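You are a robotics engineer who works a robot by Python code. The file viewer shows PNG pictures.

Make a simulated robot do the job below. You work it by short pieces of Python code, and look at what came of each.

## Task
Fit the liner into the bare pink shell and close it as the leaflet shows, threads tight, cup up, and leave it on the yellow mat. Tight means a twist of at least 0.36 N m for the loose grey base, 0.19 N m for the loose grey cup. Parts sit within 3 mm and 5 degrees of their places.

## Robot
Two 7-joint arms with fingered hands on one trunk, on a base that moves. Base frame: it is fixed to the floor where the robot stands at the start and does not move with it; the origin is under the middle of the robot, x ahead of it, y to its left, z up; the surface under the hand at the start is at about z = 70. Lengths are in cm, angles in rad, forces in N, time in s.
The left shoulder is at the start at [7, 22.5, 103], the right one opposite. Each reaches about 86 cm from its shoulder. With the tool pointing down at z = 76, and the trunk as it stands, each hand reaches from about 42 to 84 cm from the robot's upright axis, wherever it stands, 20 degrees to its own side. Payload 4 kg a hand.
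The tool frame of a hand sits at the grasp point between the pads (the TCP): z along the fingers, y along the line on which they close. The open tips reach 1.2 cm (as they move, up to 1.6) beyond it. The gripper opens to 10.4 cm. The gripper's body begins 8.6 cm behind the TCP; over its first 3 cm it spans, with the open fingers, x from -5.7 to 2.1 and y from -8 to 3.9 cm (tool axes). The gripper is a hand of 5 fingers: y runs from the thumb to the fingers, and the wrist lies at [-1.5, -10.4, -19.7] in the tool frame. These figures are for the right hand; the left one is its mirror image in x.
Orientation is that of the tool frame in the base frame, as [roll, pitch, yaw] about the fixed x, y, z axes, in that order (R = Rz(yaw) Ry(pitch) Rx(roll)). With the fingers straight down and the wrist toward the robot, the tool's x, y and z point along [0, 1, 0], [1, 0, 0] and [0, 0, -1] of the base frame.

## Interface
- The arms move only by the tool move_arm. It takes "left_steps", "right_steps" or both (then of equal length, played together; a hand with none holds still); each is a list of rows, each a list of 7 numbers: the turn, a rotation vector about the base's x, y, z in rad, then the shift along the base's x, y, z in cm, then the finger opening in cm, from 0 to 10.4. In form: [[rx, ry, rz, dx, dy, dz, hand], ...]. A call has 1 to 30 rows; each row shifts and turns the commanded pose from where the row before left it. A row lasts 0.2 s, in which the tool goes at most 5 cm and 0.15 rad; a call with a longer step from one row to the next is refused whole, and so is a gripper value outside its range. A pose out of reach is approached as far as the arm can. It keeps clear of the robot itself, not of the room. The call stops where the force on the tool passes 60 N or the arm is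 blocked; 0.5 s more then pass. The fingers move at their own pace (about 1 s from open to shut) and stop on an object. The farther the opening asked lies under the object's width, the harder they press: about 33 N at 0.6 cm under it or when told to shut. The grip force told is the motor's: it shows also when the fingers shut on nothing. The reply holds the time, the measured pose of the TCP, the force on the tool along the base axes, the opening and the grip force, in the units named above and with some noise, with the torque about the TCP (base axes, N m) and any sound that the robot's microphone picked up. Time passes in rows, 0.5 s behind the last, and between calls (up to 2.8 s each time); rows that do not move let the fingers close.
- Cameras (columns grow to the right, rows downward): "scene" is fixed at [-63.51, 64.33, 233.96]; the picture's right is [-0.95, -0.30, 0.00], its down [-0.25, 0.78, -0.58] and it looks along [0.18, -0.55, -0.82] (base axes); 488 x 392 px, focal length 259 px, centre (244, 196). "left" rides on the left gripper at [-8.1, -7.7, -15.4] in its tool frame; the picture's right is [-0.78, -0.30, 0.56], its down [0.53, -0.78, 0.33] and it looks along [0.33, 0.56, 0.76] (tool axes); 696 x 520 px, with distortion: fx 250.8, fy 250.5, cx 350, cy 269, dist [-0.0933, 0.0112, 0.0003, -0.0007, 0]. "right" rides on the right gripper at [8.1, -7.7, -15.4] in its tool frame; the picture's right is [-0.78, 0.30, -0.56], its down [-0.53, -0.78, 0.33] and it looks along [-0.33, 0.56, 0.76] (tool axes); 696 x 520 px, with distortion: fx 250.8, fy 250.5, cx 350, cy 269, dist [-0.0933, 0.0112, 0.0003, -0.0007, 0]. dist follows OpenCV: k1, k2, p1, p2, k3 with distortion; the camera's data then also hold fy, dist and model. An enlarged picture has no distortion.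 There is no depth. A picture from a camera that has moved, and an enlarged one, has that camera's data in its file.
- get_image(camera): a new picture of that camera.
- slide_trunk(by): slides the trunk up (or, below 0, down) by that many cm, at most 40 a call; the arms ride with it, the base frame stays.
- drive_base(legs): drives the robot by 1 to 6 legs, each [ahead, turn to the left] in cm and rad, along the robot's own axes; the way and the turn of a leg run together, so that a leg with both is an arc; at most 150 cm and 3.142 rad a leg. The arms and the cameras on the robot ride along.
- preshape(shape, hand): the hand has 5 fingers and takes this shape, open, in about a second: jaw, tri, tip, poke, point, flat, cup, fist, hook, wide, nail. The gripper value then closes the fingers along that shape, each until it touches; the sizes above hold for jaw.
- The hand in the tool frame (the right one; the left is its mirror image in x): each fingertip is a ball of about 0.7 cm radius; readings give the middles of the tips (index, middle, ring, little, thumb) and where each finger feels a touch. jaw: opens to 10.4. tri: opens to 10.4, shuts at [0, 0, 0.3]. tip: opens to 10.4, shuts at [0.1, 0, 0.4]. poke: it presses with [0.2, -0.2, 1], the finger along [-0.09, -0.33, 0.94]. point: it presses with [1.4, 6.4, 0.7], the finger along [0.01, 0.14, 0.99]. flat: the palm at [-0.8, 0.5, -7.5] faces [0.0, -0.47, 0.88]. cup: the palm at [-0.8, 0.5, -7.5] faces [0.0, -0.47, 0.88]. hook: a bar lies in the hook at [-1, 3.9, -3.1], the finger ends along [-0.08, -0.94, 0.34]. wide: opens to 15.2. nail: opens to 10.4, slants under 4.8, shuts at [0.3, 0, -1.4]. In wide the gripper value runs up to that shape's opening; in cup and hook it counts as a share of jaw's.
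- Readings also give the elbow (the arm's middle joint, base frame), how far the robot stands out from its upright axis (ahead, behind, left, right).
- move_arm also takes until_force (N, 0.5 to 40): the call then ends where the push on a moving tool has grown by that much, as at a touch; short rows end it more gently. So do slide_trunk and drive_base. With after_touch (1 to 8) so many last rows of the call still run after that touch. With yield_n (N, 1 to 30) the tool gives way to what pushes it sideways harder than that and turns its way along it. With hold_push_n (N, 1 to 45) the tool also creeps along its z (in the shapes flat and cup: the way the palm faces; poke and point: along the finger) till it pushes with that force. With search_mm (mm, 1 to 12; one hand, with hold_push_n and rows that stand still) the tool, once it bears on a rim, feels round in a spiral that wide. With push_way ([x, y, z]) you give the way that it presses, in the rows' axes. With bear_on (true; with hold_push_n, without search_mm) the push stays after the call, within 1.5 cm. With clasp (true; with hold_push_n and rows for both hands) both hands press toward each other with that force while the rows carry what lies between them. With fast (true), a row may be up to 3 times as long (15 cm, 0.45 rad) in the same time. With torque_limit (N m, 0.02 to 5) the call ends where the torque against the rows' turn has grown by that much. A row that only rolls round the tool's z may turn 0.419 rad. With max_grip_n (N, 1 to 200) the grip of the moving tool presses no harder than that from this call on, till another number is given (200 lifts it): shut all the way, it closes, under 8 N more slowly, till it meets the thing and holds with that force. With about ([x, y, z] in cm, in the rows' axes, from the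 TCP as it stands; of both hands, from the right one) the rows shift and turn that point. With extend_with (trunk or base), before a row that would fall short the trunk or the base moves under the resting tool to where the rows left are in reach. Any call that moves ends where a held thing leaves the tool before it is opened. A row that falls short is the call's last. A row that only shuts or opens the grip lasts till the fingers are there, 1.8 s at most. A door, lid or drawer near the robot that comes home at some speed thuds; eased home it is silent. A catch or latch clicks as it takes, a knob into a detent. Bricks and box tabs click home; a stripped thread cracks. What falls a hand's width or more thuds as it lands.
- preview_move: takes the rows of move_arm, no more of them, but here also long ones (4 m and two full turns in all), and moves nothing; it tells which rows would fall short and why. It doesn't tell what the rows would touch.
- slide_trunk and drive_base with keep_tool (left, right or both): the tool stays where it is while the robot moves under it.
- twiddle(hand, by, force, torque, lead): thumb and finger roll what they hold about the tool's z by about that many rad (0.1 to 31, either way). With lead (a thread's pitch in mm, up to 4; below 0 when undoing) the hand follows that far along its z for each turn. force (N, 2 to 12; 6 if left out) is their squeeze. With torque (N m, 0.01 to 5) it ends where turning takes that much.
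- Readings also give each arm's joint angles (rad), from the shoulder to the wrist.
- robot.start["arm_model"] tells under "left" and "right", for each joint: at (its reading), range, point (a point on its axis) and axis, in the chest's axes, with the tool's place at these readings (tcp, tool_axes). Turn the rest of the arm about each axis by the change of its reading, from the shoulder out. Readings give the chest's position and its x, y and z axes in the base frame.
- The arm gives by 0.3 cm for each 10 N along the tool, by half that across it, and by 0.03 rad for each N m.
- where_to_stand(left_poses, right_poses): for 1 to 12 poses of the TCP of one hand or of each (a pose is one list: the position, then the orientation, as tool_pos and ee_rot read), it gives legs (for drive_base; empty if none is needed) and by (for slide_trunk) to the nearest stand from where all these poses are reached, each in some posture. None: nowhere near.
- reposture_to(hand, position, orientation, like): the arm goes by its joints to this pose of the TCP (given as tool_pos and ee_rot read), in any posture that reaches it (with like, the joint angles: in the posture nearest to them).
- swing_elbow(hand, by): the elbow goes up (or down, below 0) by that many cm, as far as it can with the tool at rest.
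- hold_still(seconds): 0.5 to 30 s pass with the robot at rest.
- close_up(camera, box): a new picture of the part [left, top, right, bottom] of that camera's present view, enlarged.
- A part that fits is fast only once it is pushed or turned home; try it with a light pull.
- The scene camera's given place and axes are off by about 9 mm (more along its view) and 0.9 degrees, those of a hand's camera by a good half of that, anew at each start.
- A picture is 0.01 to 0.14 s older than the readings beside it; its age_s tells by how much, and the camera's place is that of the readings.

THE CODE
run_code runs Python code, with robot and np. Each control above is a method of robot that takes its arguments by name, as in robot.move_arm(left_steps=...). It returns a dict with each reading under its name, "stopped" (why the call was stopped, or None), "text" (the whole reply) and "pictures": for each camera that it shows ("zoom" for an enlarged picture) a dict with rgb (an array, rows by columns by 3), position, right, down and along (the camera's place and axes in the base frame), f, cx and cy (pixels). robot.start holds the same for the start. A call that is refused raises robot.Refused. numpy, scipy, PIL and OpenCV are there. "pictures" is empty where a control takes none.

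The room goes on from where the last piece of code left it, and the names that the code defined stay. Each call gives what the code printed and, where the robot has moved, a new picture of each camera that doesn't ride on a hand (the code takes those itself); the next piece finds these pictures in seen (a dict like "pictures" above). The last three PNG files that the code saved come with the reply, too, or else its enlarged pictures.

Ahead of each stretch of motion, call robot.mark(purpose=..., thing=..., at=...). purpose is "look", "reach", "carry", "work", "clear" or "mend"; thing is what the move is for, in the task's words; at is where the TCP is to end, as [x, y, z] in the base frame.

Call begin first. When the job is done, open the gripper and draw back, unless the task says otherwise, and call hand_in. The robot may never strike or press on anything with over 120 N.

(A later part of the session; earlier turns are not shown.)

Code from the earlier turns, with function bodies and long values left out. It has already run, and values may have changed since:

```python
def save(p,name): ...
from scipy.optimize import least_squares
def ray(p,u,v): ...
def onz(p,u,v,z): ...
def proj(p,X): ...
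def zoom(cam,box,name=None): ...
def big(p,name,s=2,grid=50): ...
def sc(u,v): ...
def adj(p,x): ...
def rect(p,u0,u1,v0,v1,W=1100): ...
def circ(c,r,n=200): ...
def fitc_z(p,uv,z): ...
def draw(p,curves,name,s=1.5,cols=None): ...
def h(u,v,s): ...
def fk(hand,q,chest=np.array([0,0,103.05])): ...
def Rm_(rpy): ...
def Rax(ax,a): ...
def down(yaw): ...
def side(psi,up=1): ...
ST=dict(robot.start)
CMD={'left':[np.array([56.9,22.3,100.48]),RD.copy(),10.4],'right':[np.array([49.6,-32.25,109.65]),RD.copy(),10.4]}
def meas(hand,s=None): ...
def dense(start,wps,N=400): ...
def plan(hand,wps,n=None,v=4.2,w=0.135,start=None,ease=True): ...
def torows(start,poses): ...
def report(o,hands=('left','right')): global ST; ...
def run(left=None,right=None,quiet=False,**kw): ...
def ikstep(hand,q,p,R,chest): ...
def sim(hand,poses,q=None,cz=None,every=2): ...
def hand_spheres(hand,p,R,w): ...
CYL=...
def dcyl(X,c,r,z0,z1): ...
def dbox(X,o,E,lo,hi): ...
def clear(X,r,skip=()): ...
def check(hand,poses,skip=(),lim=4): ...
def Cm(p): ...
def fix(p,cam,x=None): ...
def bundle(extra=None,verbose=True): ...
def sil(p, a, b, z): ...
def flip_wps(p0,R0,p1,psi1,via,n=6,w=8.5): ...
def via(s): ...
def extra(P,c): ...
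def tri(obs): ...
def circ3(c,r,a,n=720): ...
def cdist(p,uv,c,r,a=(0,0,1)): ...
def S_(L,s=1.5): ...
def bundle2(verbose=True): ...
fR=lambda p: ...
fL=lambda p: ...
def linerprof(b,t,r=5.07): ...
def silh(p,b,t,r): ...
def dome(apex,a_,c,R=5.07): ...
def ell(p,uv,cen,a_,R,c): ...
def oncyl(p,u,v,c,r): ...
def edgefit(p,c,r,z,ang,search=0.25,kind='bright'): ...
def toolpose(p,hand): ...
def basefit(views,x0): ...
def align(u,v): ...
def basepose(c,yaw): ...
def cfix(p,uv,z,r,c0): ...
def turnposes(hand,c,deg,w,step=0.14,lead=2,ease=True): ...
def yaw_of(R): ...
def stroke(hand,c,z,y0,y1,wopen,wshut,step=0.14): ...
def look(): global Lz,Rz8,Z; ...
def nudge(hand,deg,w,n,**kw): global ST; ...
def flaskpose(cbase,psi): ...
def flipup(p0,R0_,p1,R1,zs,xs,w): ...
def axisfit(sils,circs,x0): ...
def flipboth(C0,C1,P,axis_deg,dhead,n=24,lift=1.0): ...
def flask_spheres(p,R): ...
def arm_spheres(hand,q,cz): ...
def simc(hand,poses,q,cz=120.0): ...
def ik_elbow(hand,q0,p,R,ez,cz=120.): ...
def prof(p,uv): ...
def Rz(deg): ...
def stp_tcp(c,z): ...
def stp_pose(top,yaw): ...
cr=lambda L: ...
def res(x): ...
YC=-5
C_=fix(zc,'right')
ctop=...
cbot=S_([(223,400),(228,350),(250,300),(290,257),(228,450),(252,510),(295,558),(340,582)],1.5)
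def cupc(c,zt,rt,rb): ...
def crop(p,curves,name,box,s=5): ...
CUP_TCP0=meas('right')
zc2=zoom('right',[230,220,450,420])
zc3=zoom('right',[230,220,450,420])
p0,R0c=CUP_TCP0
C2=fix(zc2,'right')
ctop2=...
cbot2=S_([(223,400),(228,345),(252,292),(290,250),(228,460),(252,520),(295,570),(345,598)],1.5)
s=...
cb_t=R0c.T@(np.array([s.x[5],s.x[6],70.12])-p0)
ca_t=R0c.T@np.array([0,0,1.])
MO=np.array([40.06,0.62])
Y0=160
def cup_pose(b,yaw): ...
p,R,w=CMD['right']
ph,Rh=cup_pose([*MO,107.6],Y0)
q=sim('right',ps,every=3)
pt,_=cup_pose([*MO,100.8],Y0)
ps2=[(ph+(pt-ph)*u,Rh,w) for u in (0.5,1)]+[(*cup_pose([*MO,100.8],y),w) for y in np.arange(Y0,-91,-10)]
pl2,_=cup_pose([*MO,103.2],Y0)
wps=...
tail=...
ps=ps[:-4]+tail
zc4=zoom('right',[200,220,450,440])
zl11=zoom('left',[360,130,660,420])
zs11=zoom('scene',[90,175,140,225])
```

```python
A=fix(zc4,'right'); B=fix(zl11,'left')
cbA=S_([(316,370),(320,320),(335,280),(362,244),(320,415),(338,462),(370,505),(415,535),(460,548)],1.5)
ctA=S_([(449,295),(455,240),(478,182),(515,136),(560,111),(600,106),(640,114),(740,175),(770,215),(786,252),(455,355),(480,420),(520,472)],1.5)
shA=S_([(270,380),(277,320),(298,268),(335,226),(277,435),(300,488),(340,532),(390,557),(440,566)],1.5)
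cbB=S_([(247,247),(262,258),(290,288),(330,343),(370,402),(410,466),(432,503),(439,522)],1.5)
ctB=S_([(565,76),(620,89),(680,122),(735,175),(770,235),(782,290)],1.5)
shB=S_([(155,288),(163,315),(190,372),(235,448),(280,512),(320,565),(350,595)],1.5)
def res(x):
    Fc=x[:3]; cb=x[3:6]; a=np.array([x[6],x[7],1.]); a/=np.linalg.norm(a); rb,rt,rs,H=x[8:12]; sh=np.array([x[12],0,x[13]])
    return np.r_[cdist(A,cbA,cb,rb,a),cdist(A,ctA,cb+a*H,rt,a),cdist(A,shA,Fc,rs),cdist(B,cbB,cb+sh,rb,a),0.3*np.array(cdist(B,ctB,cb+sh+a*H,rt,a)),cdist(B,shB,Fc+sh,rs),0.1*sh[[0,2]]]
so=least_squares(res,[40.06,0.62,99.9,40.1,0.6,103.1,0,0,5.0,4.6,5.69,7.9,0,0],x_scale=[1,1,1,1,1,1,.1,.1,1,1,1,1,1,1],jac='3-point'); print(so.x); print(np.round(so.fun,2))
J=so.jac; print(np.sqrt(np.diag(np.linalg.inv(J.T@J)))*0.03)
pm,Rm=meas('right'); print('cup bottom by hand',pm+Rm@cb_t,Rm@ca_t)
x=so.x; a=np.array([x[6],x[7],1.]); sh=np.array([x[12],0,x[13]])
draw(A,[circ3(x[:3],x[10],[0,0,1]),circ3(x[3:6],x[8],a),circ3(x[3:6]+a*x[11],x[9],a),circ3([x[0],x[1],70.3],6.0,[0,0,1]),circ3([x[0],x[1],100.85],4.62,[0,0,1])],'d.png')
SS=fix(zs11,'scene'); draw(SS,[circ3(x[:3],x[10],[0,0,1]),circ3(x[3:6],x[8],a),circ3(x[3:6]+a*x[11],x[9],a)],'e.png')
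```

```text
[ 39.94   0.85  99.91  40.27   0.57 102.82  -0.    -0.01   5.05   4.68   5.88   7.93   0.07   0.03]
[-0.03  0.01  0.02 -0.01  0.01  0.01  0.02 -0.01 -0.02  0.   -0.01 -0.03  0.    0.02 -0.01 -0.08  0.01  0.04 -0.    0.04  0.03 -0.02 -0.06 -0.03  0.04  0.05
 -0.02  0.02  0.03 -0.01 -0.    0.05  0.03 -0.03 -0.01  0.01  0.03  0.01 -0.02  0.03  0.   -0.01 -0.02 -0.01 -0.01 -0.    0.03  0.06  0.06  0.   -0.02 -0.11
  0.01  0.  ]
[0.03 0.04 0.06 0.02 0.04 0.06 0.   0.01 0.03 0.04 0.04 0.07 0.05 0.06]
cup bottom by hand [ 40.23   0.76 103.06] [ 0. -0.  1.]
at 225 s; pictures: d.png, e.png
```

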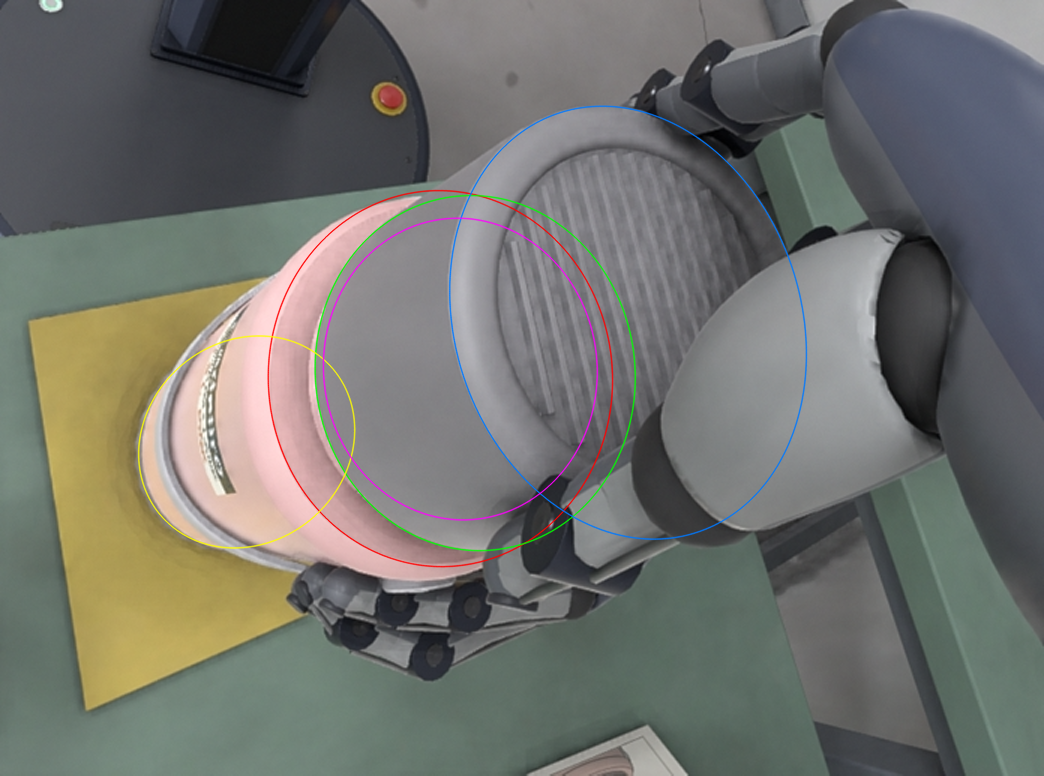

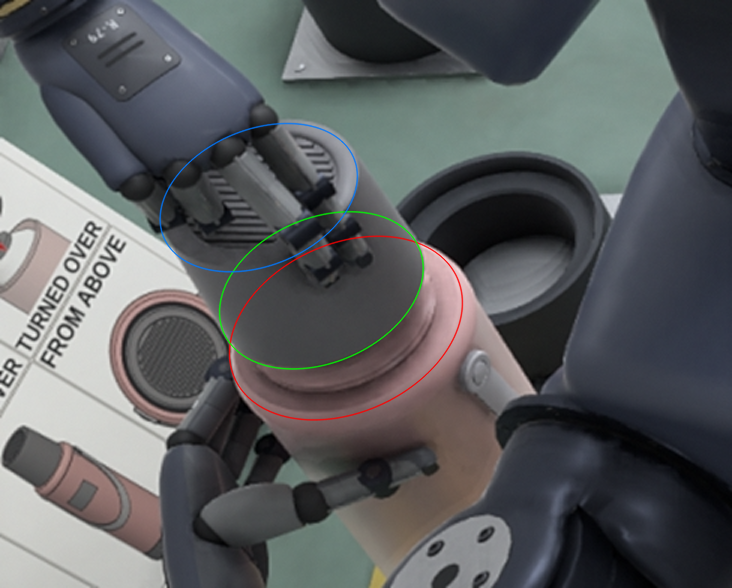

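```python
p,R,w=CMD['right']; p1=p+np.array([-0.30,0.05,0])
ps=[(p+(p1-p)*0.7+np.array([0,0,-0.4]),R,w),(p1+np.array([0,0,-0.9]),R,w)]+[(p1+np.array([0,0,-z]),R,w) for z in np.arange(1.3,3.1,0.25)]
robot.mark(purpose='carry',thing='grey cup',at=[float(x) for x in p1+np.array([0,0,-2.2])])
o=run(right=ps,until_force=4); print(ST['left_wrist_force'])
pm,Rm=meas('right'); print('cup bottom by hand',pm+Rm@cb_t)
zc5=zoom('right',[200,220,450,440]); big(zc5,'zc.png',1.5)
zl12=zoom('left',[350,190,560,420]); big(zl12,'zl.png',1.5)
zs12=zoom('scene',[90,175,140,225]); big(zs12,'ss.png',1.5)
```

```text
t 227.7 stopped: stopped in row 9 (right hand): the force on the tool changed by as much as was asked; the commanded pose now lies on the row's line, as far along as the tool got chest [0.01, -0.05, 120.53]
right pos [ 39.8    0.63 107.28] err [0.18 0.23 0.6 ] roterr [0.21 0.23 0.14] F [1.0, 0.9, -1.8] T [0.02, 0.16, 0.02] w 9.36 g 16.4
   q [1.559, 0.29, -1.358, 1.56, 2.215, -1.703, -1.41] elbow [39.09, -30.13, 120.36]
   > left_touch: [[-0.76, 5.61, -0.49], [1.12, 5.76, 0.03], [2.69, 5.7, -0.1], [4.21, 5.24, -1.63], [-0.1, -5.68, -1.17]]
   > right_touch: [[0.79, 4.46, -0.89], [-0.78, 4.55, 0.6], -, -, [-0.02, -4.71, -0.9]]
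   > right joints allow a turn about the tool's z of: [4.538, -1.745]
   > stopped in row 9 (right hand): the force on the tool changed by as much as was asked; the commanded pose now lies on the row's line, as far along as the tool got
[-1.9, -1.0, -3.4]
cup bottom by hand [ 39.92   0.92 100.75]
at 228 s; pictures: scene, zc.png, zl.png, ss.png
```

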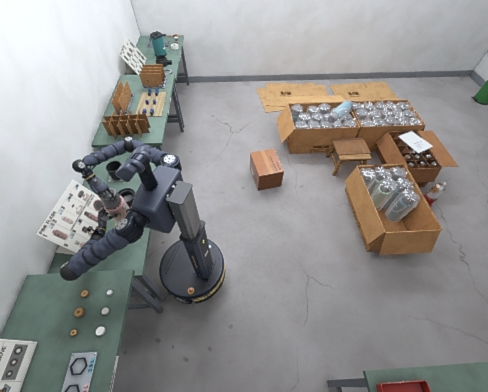

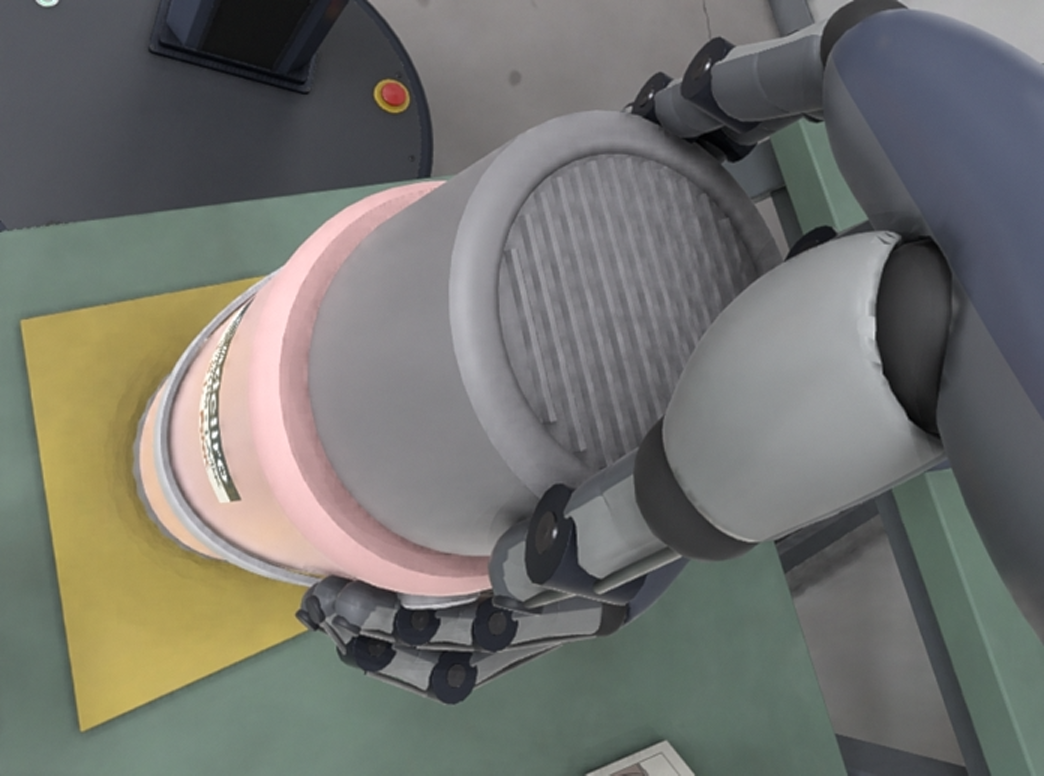

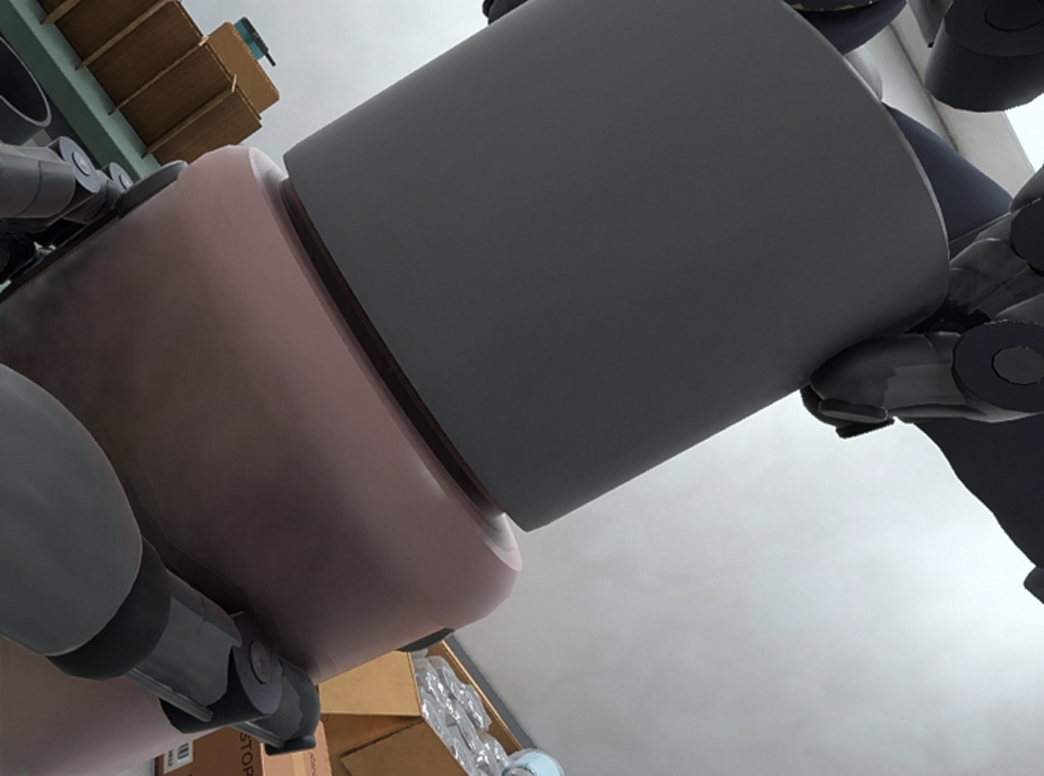

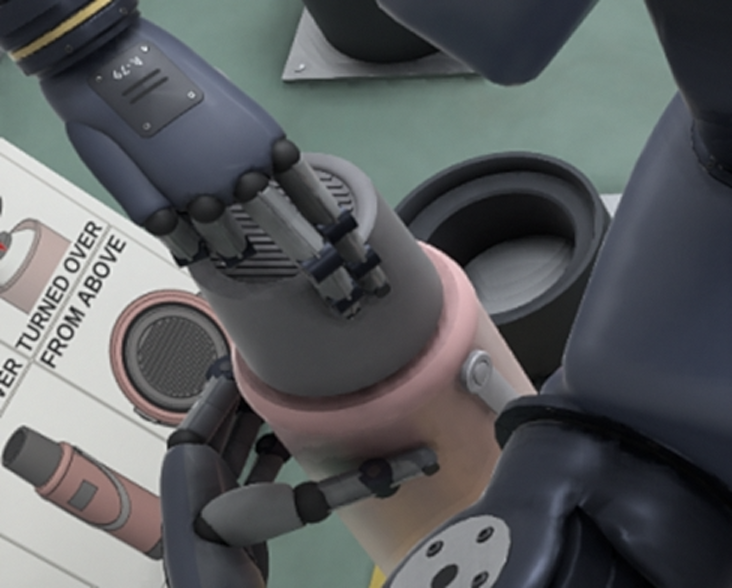

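```python
A=fix(zc5,'right'); B=fix(zl12,'left')
cbA=S_([(309,370),(314,325),(330,283),(360,243),(315,420),(335,470),(368,513),(415,544),(465,556)],1.5)
ctA=S_([(450,300),(456,245),(478,188),(515,141),(560,116),(600,111),(640,118),(740,178),(770,220),(783,255),(456,360),(481,425),(520,478)],1.5)
shA=S_([(279,390),(285,330),(305,275),(345,222),(287,445),(310,497),(350,541),(400,567),(450,576)],1.5)
cbB=S_([(284,160),(295,188),(330,255),(380,338),(430,414),(480,480),(510,515),(527,531)],1.5)
ctB=S_([(790,3),(840,52),(885,112),(920,172),(943,228),(949,270)],1.5)
shB=S_([(249,146),(256,185),(295,265),(350,355),(410,444),(460,512),(495,553),(517,571)],1.5)
def res(x):
    Fc=x[:3]; cb=x[3:6]; a=np.array([x[6],x[7],1.]); a/=np.linalg.norm(a); rb,rt,rs,H=x[8:12]; sh=np.array([x[12],0,x[13]]); af=np.array([x[14],0,1.])
    return np.r_[cdist(A,cbA,cb,rb,a),cdist(A,ctA,cb+a*H,rt,a),cdist(A,shA,Fc,rs,af),cdist(B,cbB,cb+sh,rb,a),0.3*np.array(cdist(B,ctB,cb+sh+a*H,rt,a)),cdist(B,shB,Fc+sh,rs,af),0.1*sh[[0,2]]]
so=least_squares(res,[40.06,0.62,99.9,40.1,0.6,100.6,0,0,5.0,4.6,5.69,7.9,0,0,0],x_scale=[1,1,1,1,1,1,.1,.1,1,1,1,1,1,1,.1],jac='3-point'); print(so.x); print(np.round(so.fun,2))
x=so.x; a=np.array([x[6],x[7],1.]); pm,Rm=meas('right'); axp=x[3:6]+a*(pm[2]-x[5]); print('axis at TCP height',axp,'in tool',Rm.T@(axp-pm),Rm.T@a,'gap',x[5]-x[2])
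```

```text
[ 40.08   0.69  99.97  40.13   0.72 100.53   0.     0.     5.04   4.68   5.64   7.99  -0.02  -0.11   0.01]
[-0.    0.02  0.02  0.01 -0.01 -0.02 -0.01 -0.    0.01  0.01  0.   -0.02  0.01  0.01 -0.03 -0.07  0.05  0.06 -0.03  0.04  0.02 -0.03 -0.03 -0.05 -0.03  0.05
  0.02  0.05  0.04 -0.01 -0.05 -0.04 -0.02  0.01  0.03  0.04  0.01 -0.01 -0.   -0.02 -0.01 -0.    0.01  0.01  0.01  0.01 -0.02  0.01  0.   -0.    0.01  0.01
 -0.01 -0.   -0.01]
axis at TCP height [ 40.14   0.73 107.28] in tool [-0.21 -0.28 -0.  ] [-0.01  0.01 -1.  ] gap 0.5547207736911304
at 228 s; pictures: none, as the robot has not moved
```

```python
p,R,w=CMD['right']; print(yaw_of(R))
AX=p+np.array([0.22,0.05,0]); n=26; k=np.ones(n); k[0]=0.45; k[1]=0.8; k[-1]=0.5
ps=[(AX+Rz(-210*u)@(p-AX),Rz(-210*u)@R,w) for u in np.cumsum(k)/k.sum()]
robot.mark(purpose='work',thing='grey cup, screw on',at=[float(v) for v in ps[-1][0]])
o=run(right=ps,hold_push_n=3,torque_limit=0.22); print('yaw',yaw_of(meas('right')[1]),ST['left_wrist_force'],ST['left_wrist_torque'])
zc6=zoom('right',[200,220,450,440]); big(zc6,'zc.png',1.5)
zl13=zoom('left',[350,190,560,420]); big(zl13,'zl.png',1.5)
```

```text
160.05200931092634
t 233.3 stopped: None chest [-0.04, -0.05, 120.55]
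right pos [ 40.08   0.57 107.05] err [-0.16 -0.04 -0.23] roterr [ 0.14 -0.26 -0.34] F [-1.8, 2.6, 2.5] T [0.0, -0.01, 0.04] w 9.45 g 16.0
   q [1.871, 0.059, -1.621, 1.927, 1.56, -2.033, 2.67] elbow [38.62, -22.7, 130.53]
   > left_touch: [[-0.67, 5.65, -0.48], [1.09, 5.7, 0.02], [2.88, 5.79, -0.1], [4.17, 5.22, -1.66], [-0.06, -5.64, -1.14]]
   > right_touch: [[0.93, 4.45, -0.94], [-0.76, 4.37, 0.54], -, -, [0.01, -4.88, -0.84]]
   > right joints allow a turn about the tool's z of: [0.873, -5.411]
yaw -50.29353246261348 [4.1, -3.4, -4.0] [0.02, 0.07, 0.03]
at 233 s; pictures: scene, zc.png, zl.png
```

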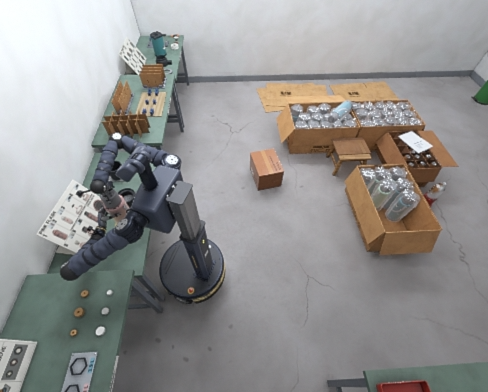

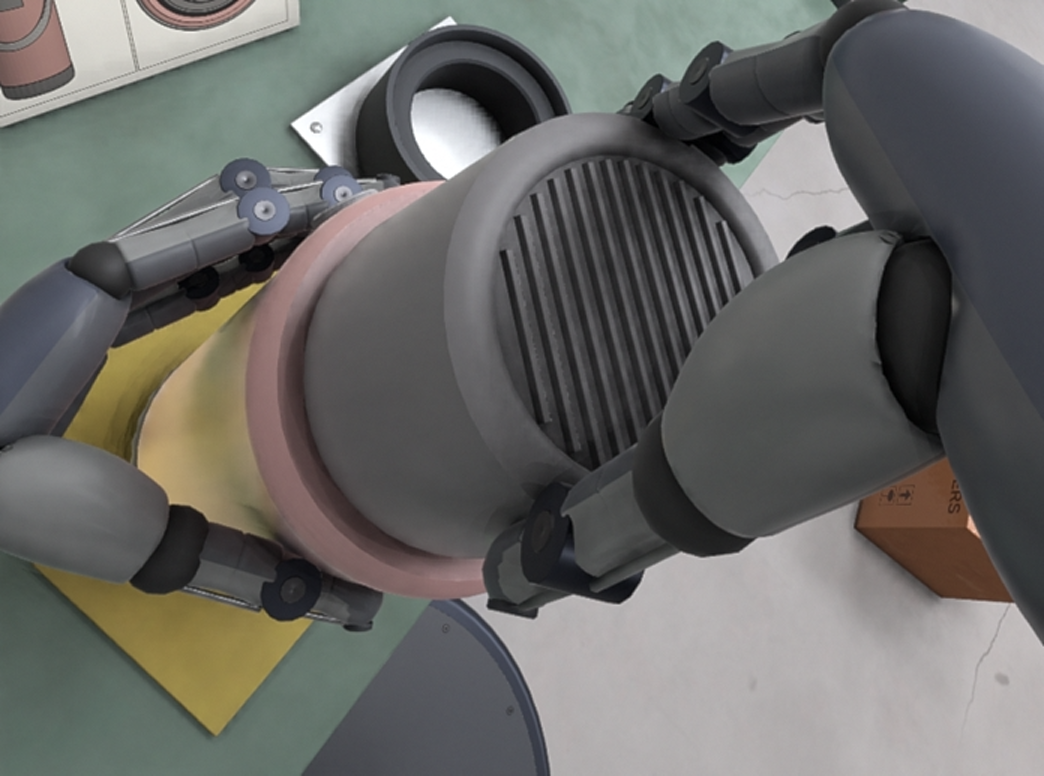

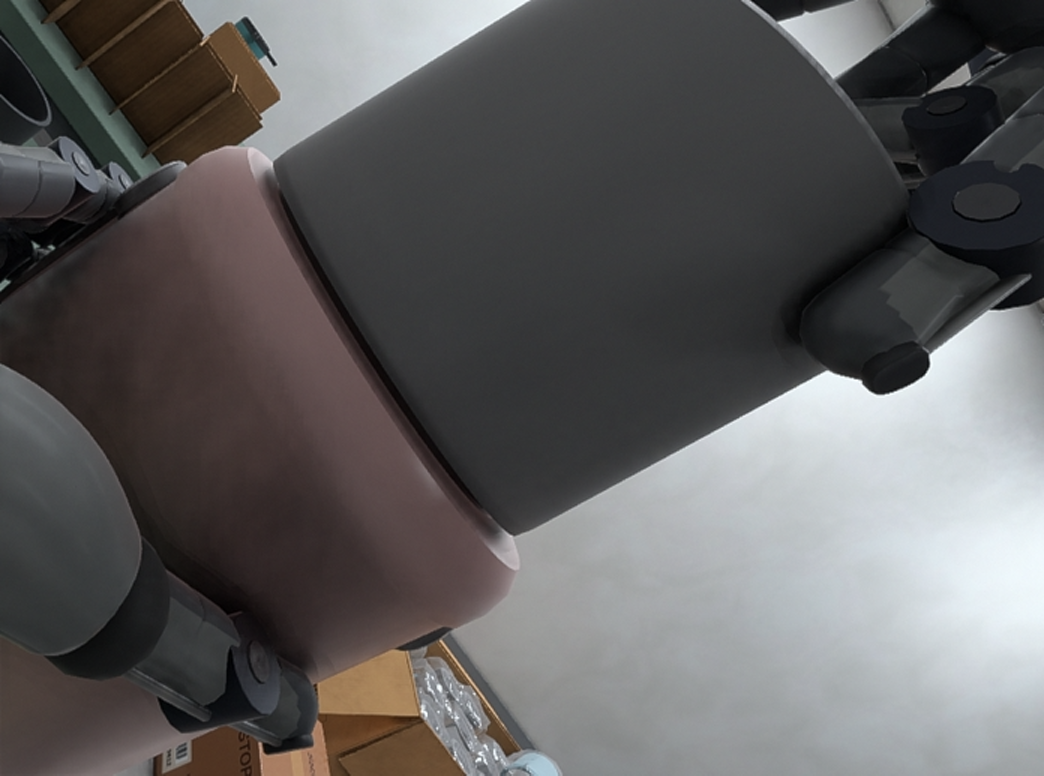

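```python
AX2=np.array([39.99,0.70])
def cxy(yaw): return AX2+(Rz(yaw-160)@np.array([-0.13,-0.03,0]))[:2]
def regrip(y1,dz,wshut=7.6):
    p,R,w=CMD['right']; y=yaw_of(R); z0=p[2]
    out=[(p,R,10.4),(np.r_[cxy(y),z0+1.1],down(y+4),10.4),(np.r_[AX2,z0+2.4],down(y+12),10.4)]
    n=int(np.ceil(np.radians(y1-12-(y+12))/0.40))
    for k in range(1,n+1): out.append((np.r_[AX2,z0+2.4],down(y+12+(y1-24-y)*k/n),10.4))
    out+=[(np.r_[cxy(y1),z0+1.9],down(y1-4),10.4),(np.r_[cxy(y1),z0+dz+0.4],down(y1),10.4),(np.r_[cxy(y1),z0+dz],down(y1),10.4)]
    out+=[(np.r_[cxy(y1),z0+dz],down(y1),wshut)]
    return out
ps=regrip(155,0.45); print(len(ps))
robot.mark(purpose='work',thing='grey cup, screw on',at=[39.9,0.67,107.3])
o=run(right=ps,max_grip_n=16); print(ST['right_fingertips'],ST['left_wrist_force'])
zc7=zoom('right',[200,220,450,440]); big(zc7,'zc.png',1.5)
zl14=zoom('left',[350,190,560,420]); big(zl14,'zl.png',1.5)
```

```text
15
t 238.5 stopped: None chest [0.06, 0.1, 120.29]
right pos [ 39.93   0.57 107.36] err [ 0.07 -0.11 -0.37] roterr [-0.14 -0.03 -0.22] F [3.2, -0.6, 0.9] T [-0.02, 0.01, -0.01] w 9.05 g 15.9
   q [1.555, 0.311, -1.34, 1.583, 2.197, -1.67, -1.326] elbow [39.08, -30.44, 120.35]
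   > left_touch: [[-0.69, 5.6, -0.51], [1.18, 5.73, 0.03], [2.73, 5.73, -0.11], [4.22, 5.09, -1.55], [-0.07, -5.69, -1.24]]
   > right_touch: [[0.84, 4.65, 0.14], [-0.78, 4.6, 0.49], -, -, [0.08, -4.55, -0.4]]
   > right joints allow a turn about the tool's z of: [4.363, -1.745]
[[0.83, 5.12, 0.44], [-0.78, 5.09, 0.33], [-2.49, -0.77, -6.06], [-3.6, -0.66, -6.61], [-0.05, -5.14, 0.32]] [-1.7, 1.0, -3.4]
at 239 s; pictures: scene, zc.png, zl.png
```

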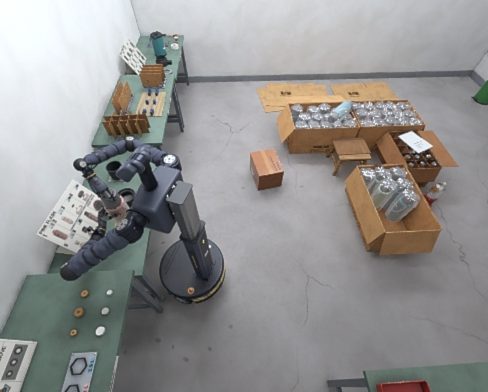

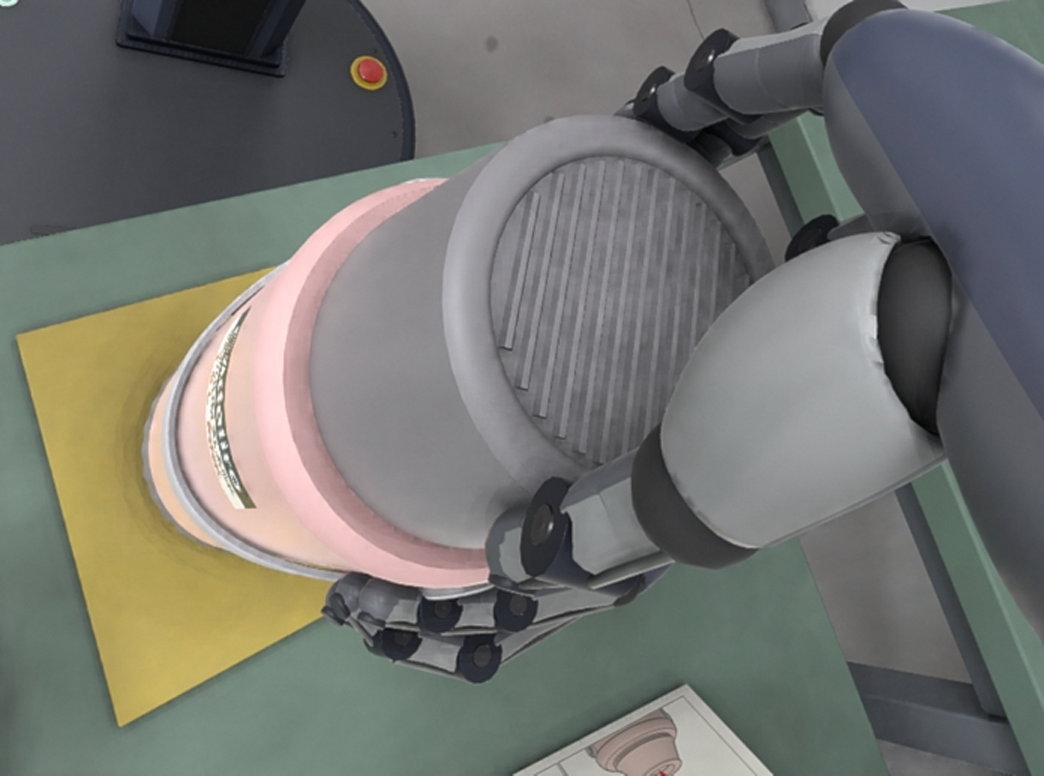

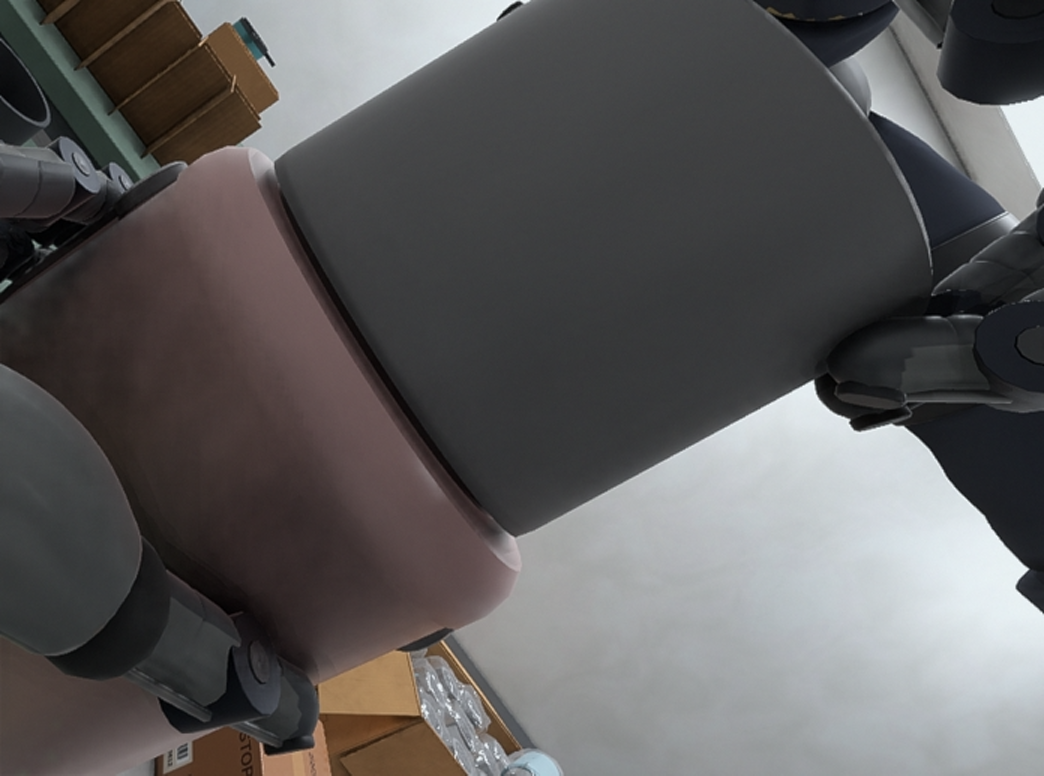

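```python
AX2=np.array([40.0,0.68])
def cxy(yaw): return AX2+(Rz(yaw-160)@np.array([-0.05,-0.02,0]))[:2]
def turn(steps):
    p,R,w=CMD['right']; y=yaw_of(R); return [(np.r_[cxy(y-d),p[2]],down(y-d),w) for d in np.degrees(np.cumsum(steps))]
ps=turn([0.06,0.11]+[0.145]*15+[0.12,0.11]+[0.09]*10+[0.05]); print(len(ps),yaw_of(ps[-1][1]))
robot.mark(purpose='work',thing='grey cup, screw on',at=[float(v) for v in ps[-1][0]])
o=run(right=ps,hold_push_n=2.5,torque_limit=0.13); print('yaw',yaw_of(meas('right')[1]),ST['left_wrist_force'],ST['left_wrist_torque'])
zc8=zoom('right',[200,220,450,440]); big(zc8,'zc.png',1.5)
zl15=zoom('left',[350,190,560,420]); big(zl15,'zl.png',1.5)
```

```text
30 -46.96762278361509
t 242.7 stopped: stopped in row 19 (right hand): the torque grew by the amount asked; the commanded pose is now the measured one chest [-0.0, -0.02, 120.24]
right pos [ 40.06   0.71 107.21] err [ 0.01  0.03 -0.52] roterr [ 0.14 -0.2  67.32] F [-0.9, -0.2, 0.7] T [0.02, -0.06, -0.14] w 8.77 g 16.0
   q [1.784, 0.442, -1.517, 2.274, 1.164, -1.503, 1.508] elbow [37.02, -34.97, 126.88]
   > left_touch: [[-0.68, 5.68, -0.56], [1.07, 5.72, -0.04], [2.78, 5.79, -0.09], [4.27, 5.24, -1.54], [-0.05, -5.67, -1.1]]
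   > right_touch: [[0.66, 4.71, 0.18], [-0.89, 4.64, 0.4], -, -, [0.28, -4.62, -0.25]]
   > right joints allow a turn about the tool's z of: [2.094, -4.189]
   > stopped in row 19 (right hand): the torque grew by the amount asked; the commanded pose is now the measured one
yaw 20.351225697541196 [0.4, -0.7, -4.1] [0.03, -0.03, 0.21]
at 243 s; pictures: scene, zc.png, zl.png
```

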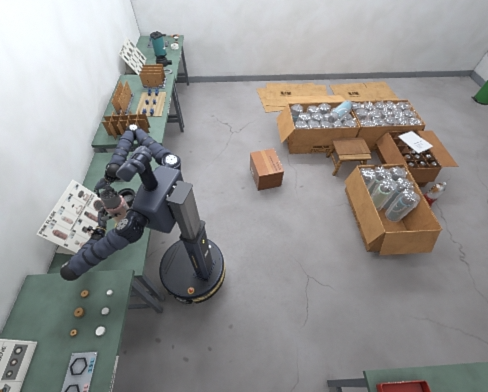

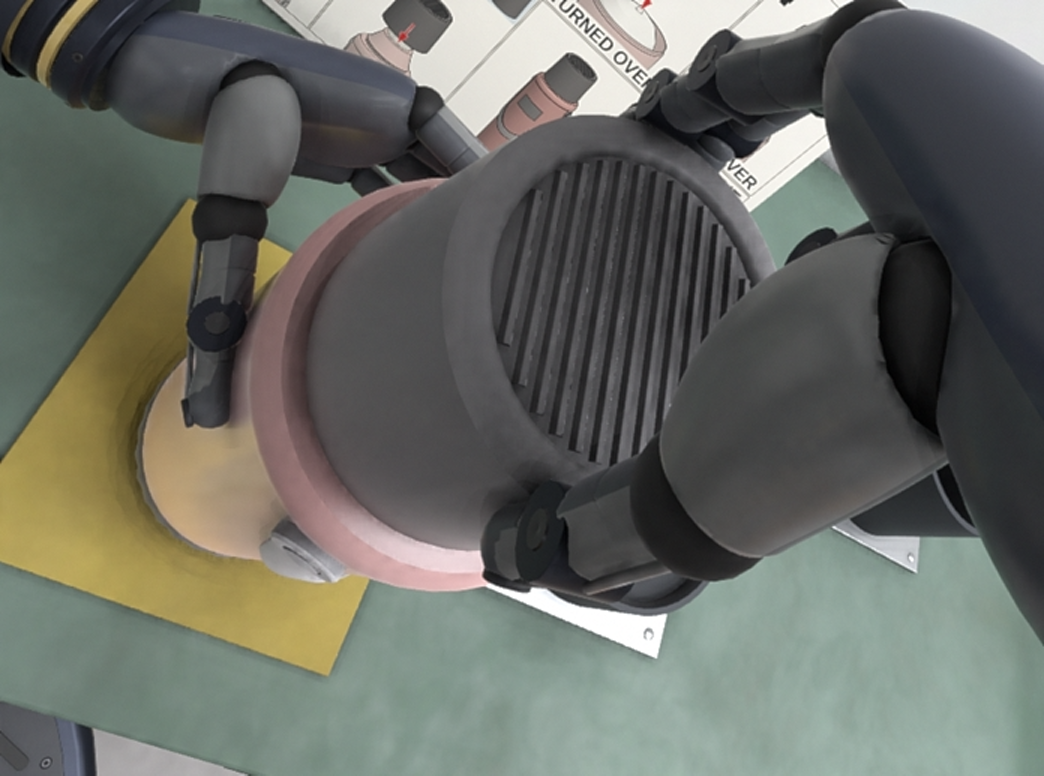

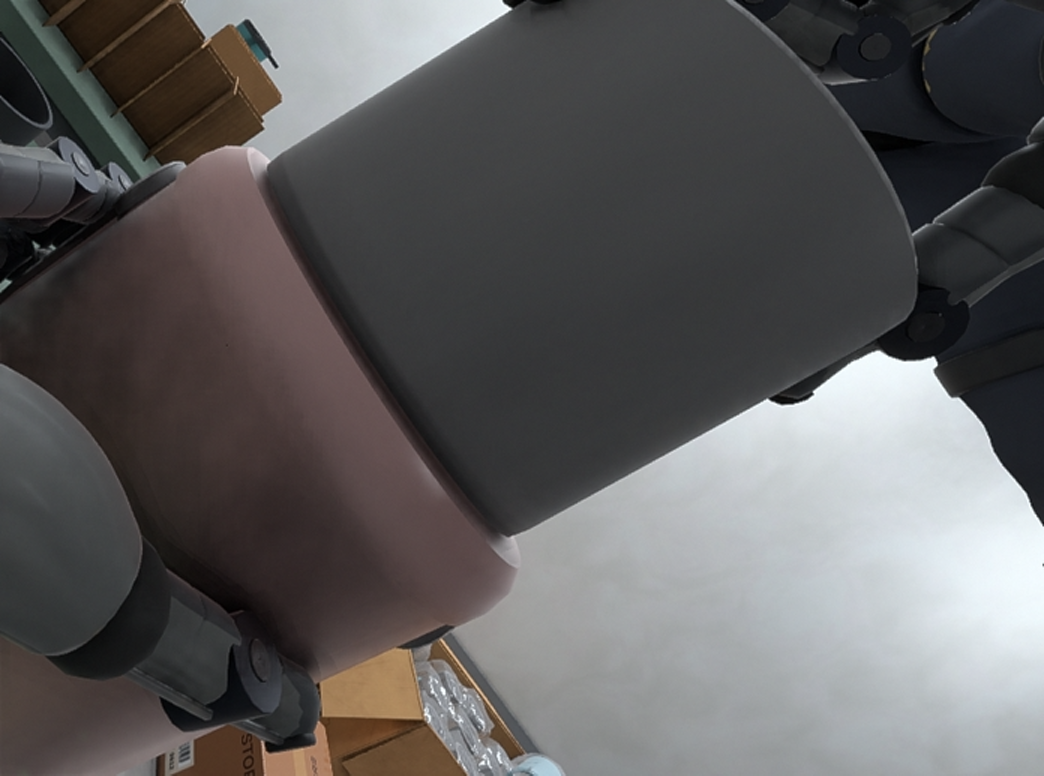

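```python
robot.mark(purpose='work',thing='grey cup, tighten',at=[float(v) for v in CMD['right'][0]])
o=nudge('right',-5,7.6,3)
for i in range(4):
    if o['stopped'] or o['right_wrist_torque'][2]>0.20: break
    o=nudge('right',-3.5,7.6,2)
zc9=zoom('right',[200,220,450,440]); big(zc9,'zc.png',1.5)
```

```text
t 243.8 None yaw 16.2 T [0.03, -0.04, 0.11] F [-2.1, 2.3, 0.3] other T [0.0, -0.05, -0.08] []
t 244.6 None yaw 13.1 T [0.03, -0.08, 0.27] F [-1.1, 0.9, 0.6] other T [0.0, -0.01, -0.22] []
at 245 s; pictures: scene, zc.png
```

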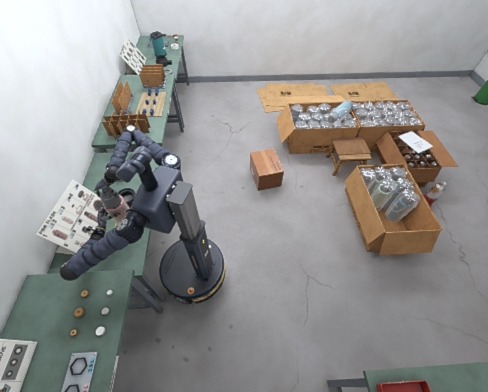

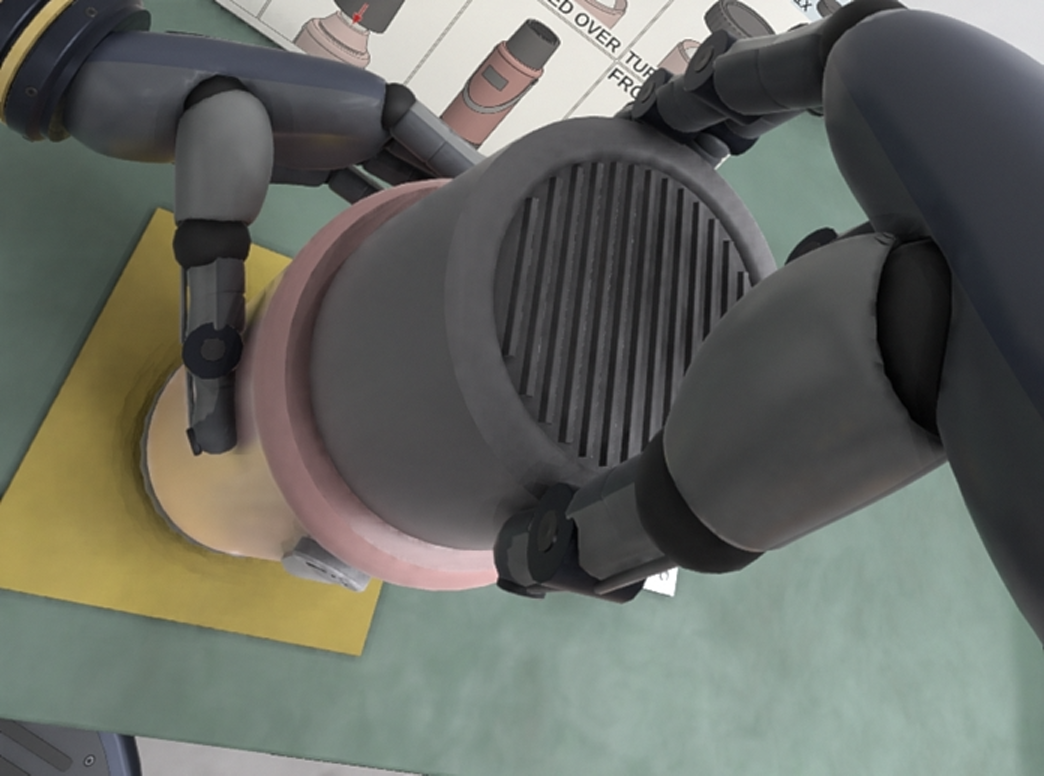

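```python
o=nudge('right',-2.0,7.6,2)
o=robot.hold_still(seconds=0.5); report(o)
zl16=zoom('left',[350,190,560,420]); big(zl16,'zl.png',1.5)
zl17=zoom('left',[385,235,450,300]); big(zl17,'zl2.png',1.5)
zc10=zoom('right',[200,220,450,440]); big(zc10,'zc.png',1.5)
```

```text
t 245.3 None yaw 11.4 T [0.05, -0.03, 0.35] F [-0.8, 1.4, 0.7] other T [-0.02, -0.05, -0.27] []
t 245.8 stopped: None chest [-0.01, 0.01, 120.34]
left pos [41.12  1.92 94.93] err [ 0.14 -0.14  0.34] roterr [-0.17 -0.82 -0.17] F [1.0, -1.4, -4.0] T [-0.05, -0.05, -0.27] w 10.81 g 30.5
   q [1.155, 0.852, -1.965, 1.775, 0.723, 0.698, 1.871] elbow [27.92, 46.16, 110.32]
right pos [ 39.88   0.79 107.31] err [-0.18  0.08  0.1 ] roterr [ 0.19 -0.08  1.56] F [-0.2, 1.2, 0.9] T [0.02, -0.01, 0.31] w 9.03 g 16.4
   q [1.796, 0.386, -1.52, 2.265, 1.169, -1.611, 1.682] elbow [37.4, -33.18, 127.37]
   > left_mean force: [0.63, -0.64, -4.07]
   > left_touch: [[-0.79, 5.69, -0.54], [1.07, 5.72, 0.03], [2.8, 5.78, -0.14], [4.17, 5.17, -1.52], [-0.08, -5.64, -1.08]]
   > right_mean force: [0.15, 1.07, 0.7]
   > right_touch: [[0.87, 4.71, -0.02], [-0.82, 4.49, 0.51], -, -, [0.1, -4.6, -0.36]]
at 246 s; pictures: scene, zl.png, zl2.png, zc.png
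```

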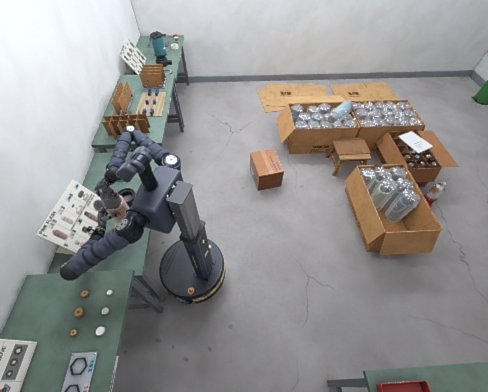

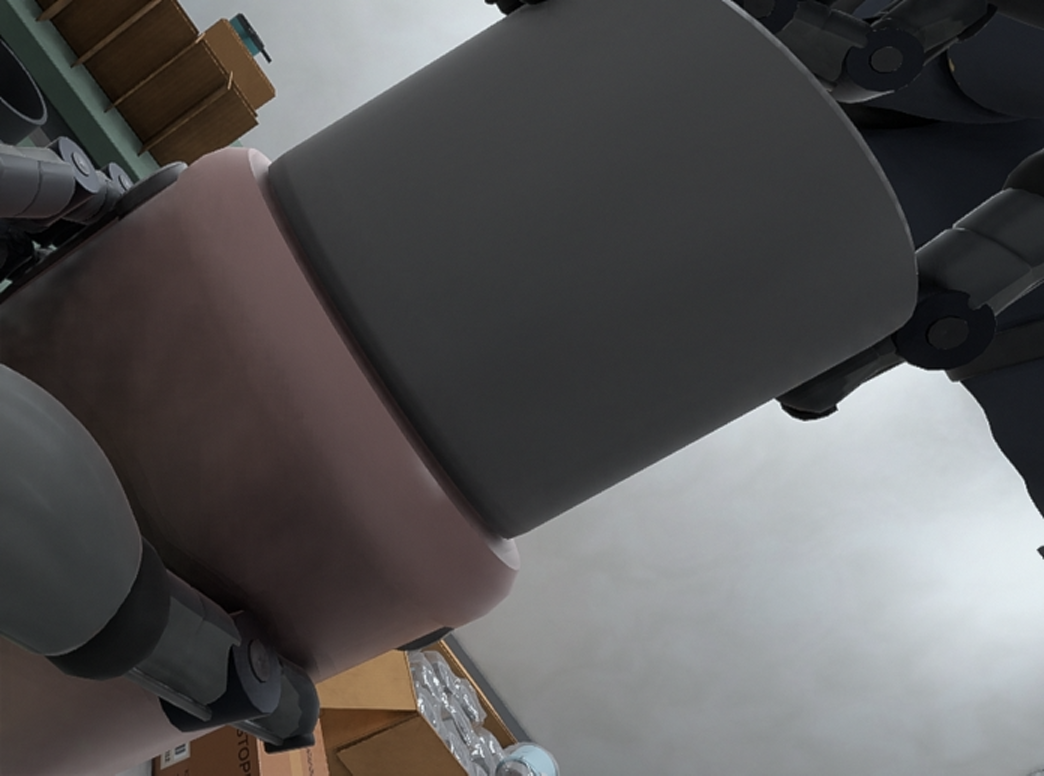

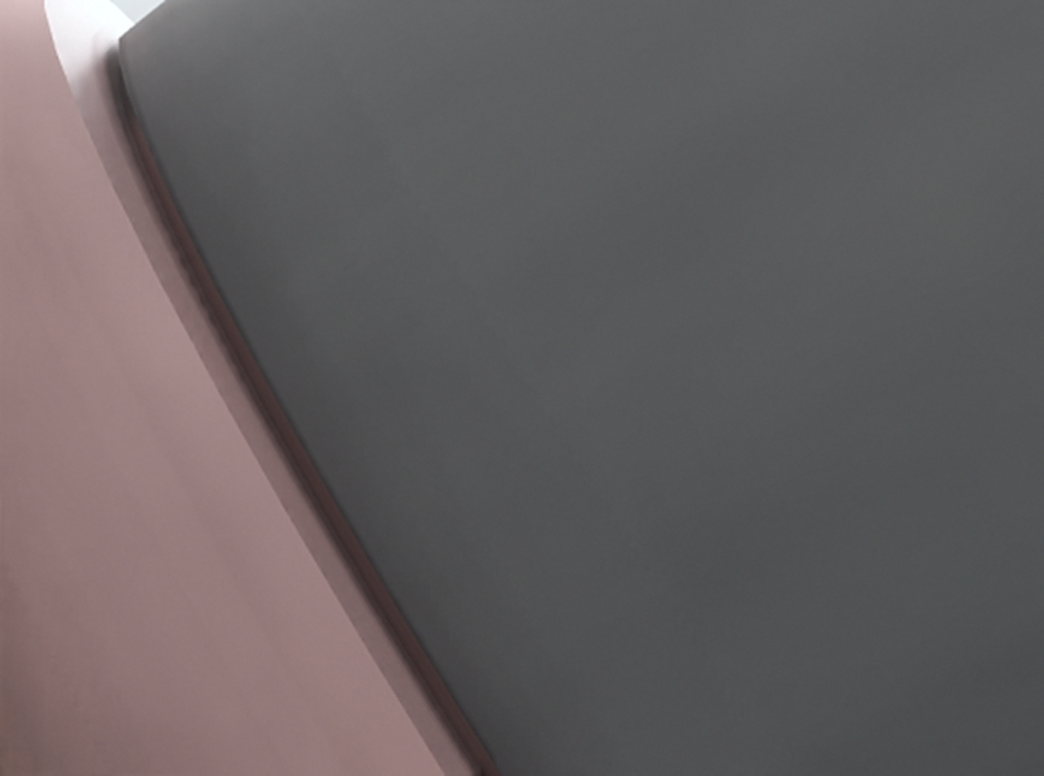

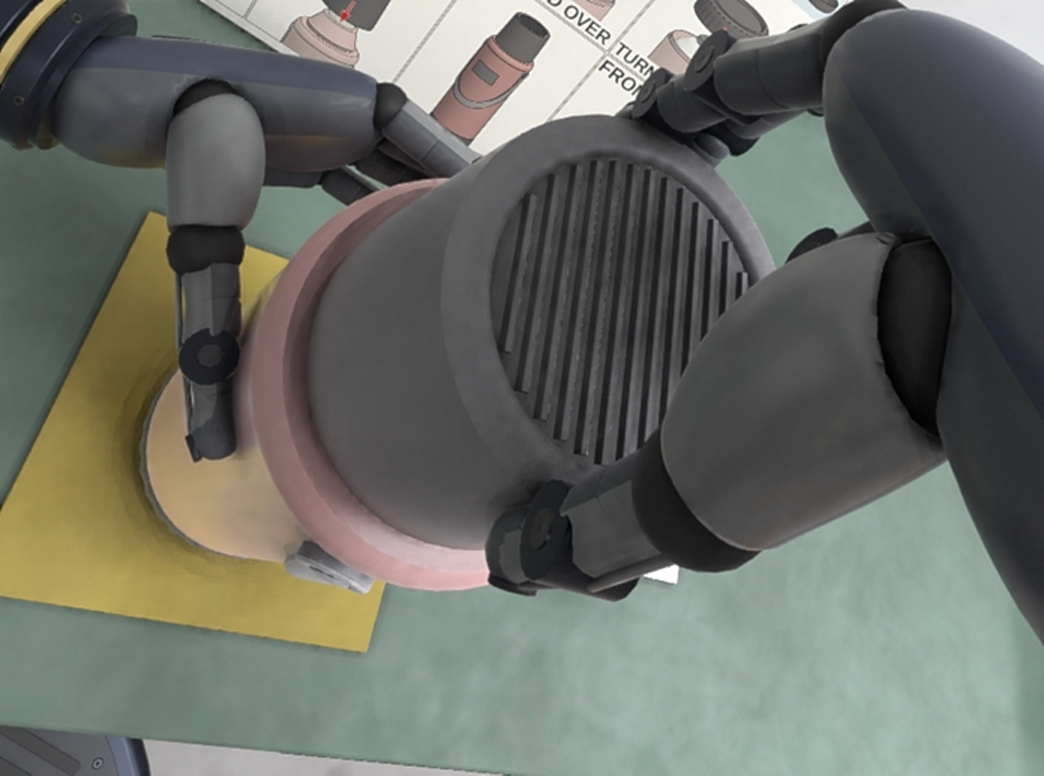

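```python
for hd in('left','right'):
    pm,Rm=meas(hd); CMD[hd][0]=pm.copy(); CMD[hd][1]=Rm.copy()
CYL.pop('cup',None); CYL['neck']=[np.array([40.05,0.65]),5.0,100,108.4]; CYL['flask']=[np.array([40.05,0.7]),6.1,70,100.1]
pL,RL,_=CMD['left']; pR,RR,_=CMD['right']
bl=-RL[:,2].copy(); bl[2]=0; bl/=np.linalg.norm(bl)
wl=[(pL+bl*6+np.array([0,0,0.5]),RL,15.2),(pL+bl*13+np.array([-1.0,0,3.5]),RL,15.2)]
wr=[(pR+np.array([0,0,5.0]),RR,10.4),(pR+np.array([0.5,-8,8.5]),RR,10.4),(pR+np.array([1,-17,8.5]),RR,10.4)]
psr=plan('right',wr,start=[pR,RR,10.4]); psl=plan('left',wl,n=len(psr),start=[pL,RL,15.2])
check('left',psl,lim=9); check('right',psr,lim=9)
simc('left',psl,np.array(ST['left_joint angles']),120.3); simc('right',psr,np.array(ST['right_joint angles']),120.3)
print([round(float(clear(*hand_spheres('left',*x_))['flask']),1) for x_ in psl],[round(float(clear(*hand_spheres('right',*x_))['neck']),1) for x_ in psr])
print(robot.preview_move(left_steps=torows(CMD['left'],psl),right_steps=torows(CMD['right'],psr))['text'])
```

```text
left 8 rows; clearance {'flask': (1.2, 0), 'neck': (5.0, 0), 'hightable': (7.5, 6)}
right 8 rows; clearance {'flask': (7.8, 0), 'neck': (0.1, 0)}
left end q [ 1.36  1.01 -2.09  1.62  0.55  0.97  2.19] elbow [ 25.25  49.62 115.38] e 0.000 arm clearance {'hightable': (7.6, 6)}
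right end q [ 1.87  1.   -1.27  2.35  1.48 -1.58  1.16] elbow [ 25.48 -49.16 126.61] e 0.000 arm clearance {}
[1.2, 1.9, 3.0, 4.5, 6.2, 7.6, 8.5, 8.9] [0.1, 2.7, 5.1, 6.4, 7.8, 9.9, 11.7, 12.7]
every row is in reach
left fingertips at the last pose, as now bent (base frame): [[51.1, 11.2, 99.2], [51.0, 10.9, 97.5], [51.3, 11.1, 95.9], [51.4, 12.8, 94.2], [39.7, 16.5, 98.1]]
right fingertips at the last pose, as now bent (base frame): [[45.9, -14.4, 115.3], [46.2, -16.1, 115.2], [41.0, -18.8, 122.2], [41.1, -20.0, 122.8], [35.9, -17.2, 115.4]]
at 246 s; pictures: scene
```

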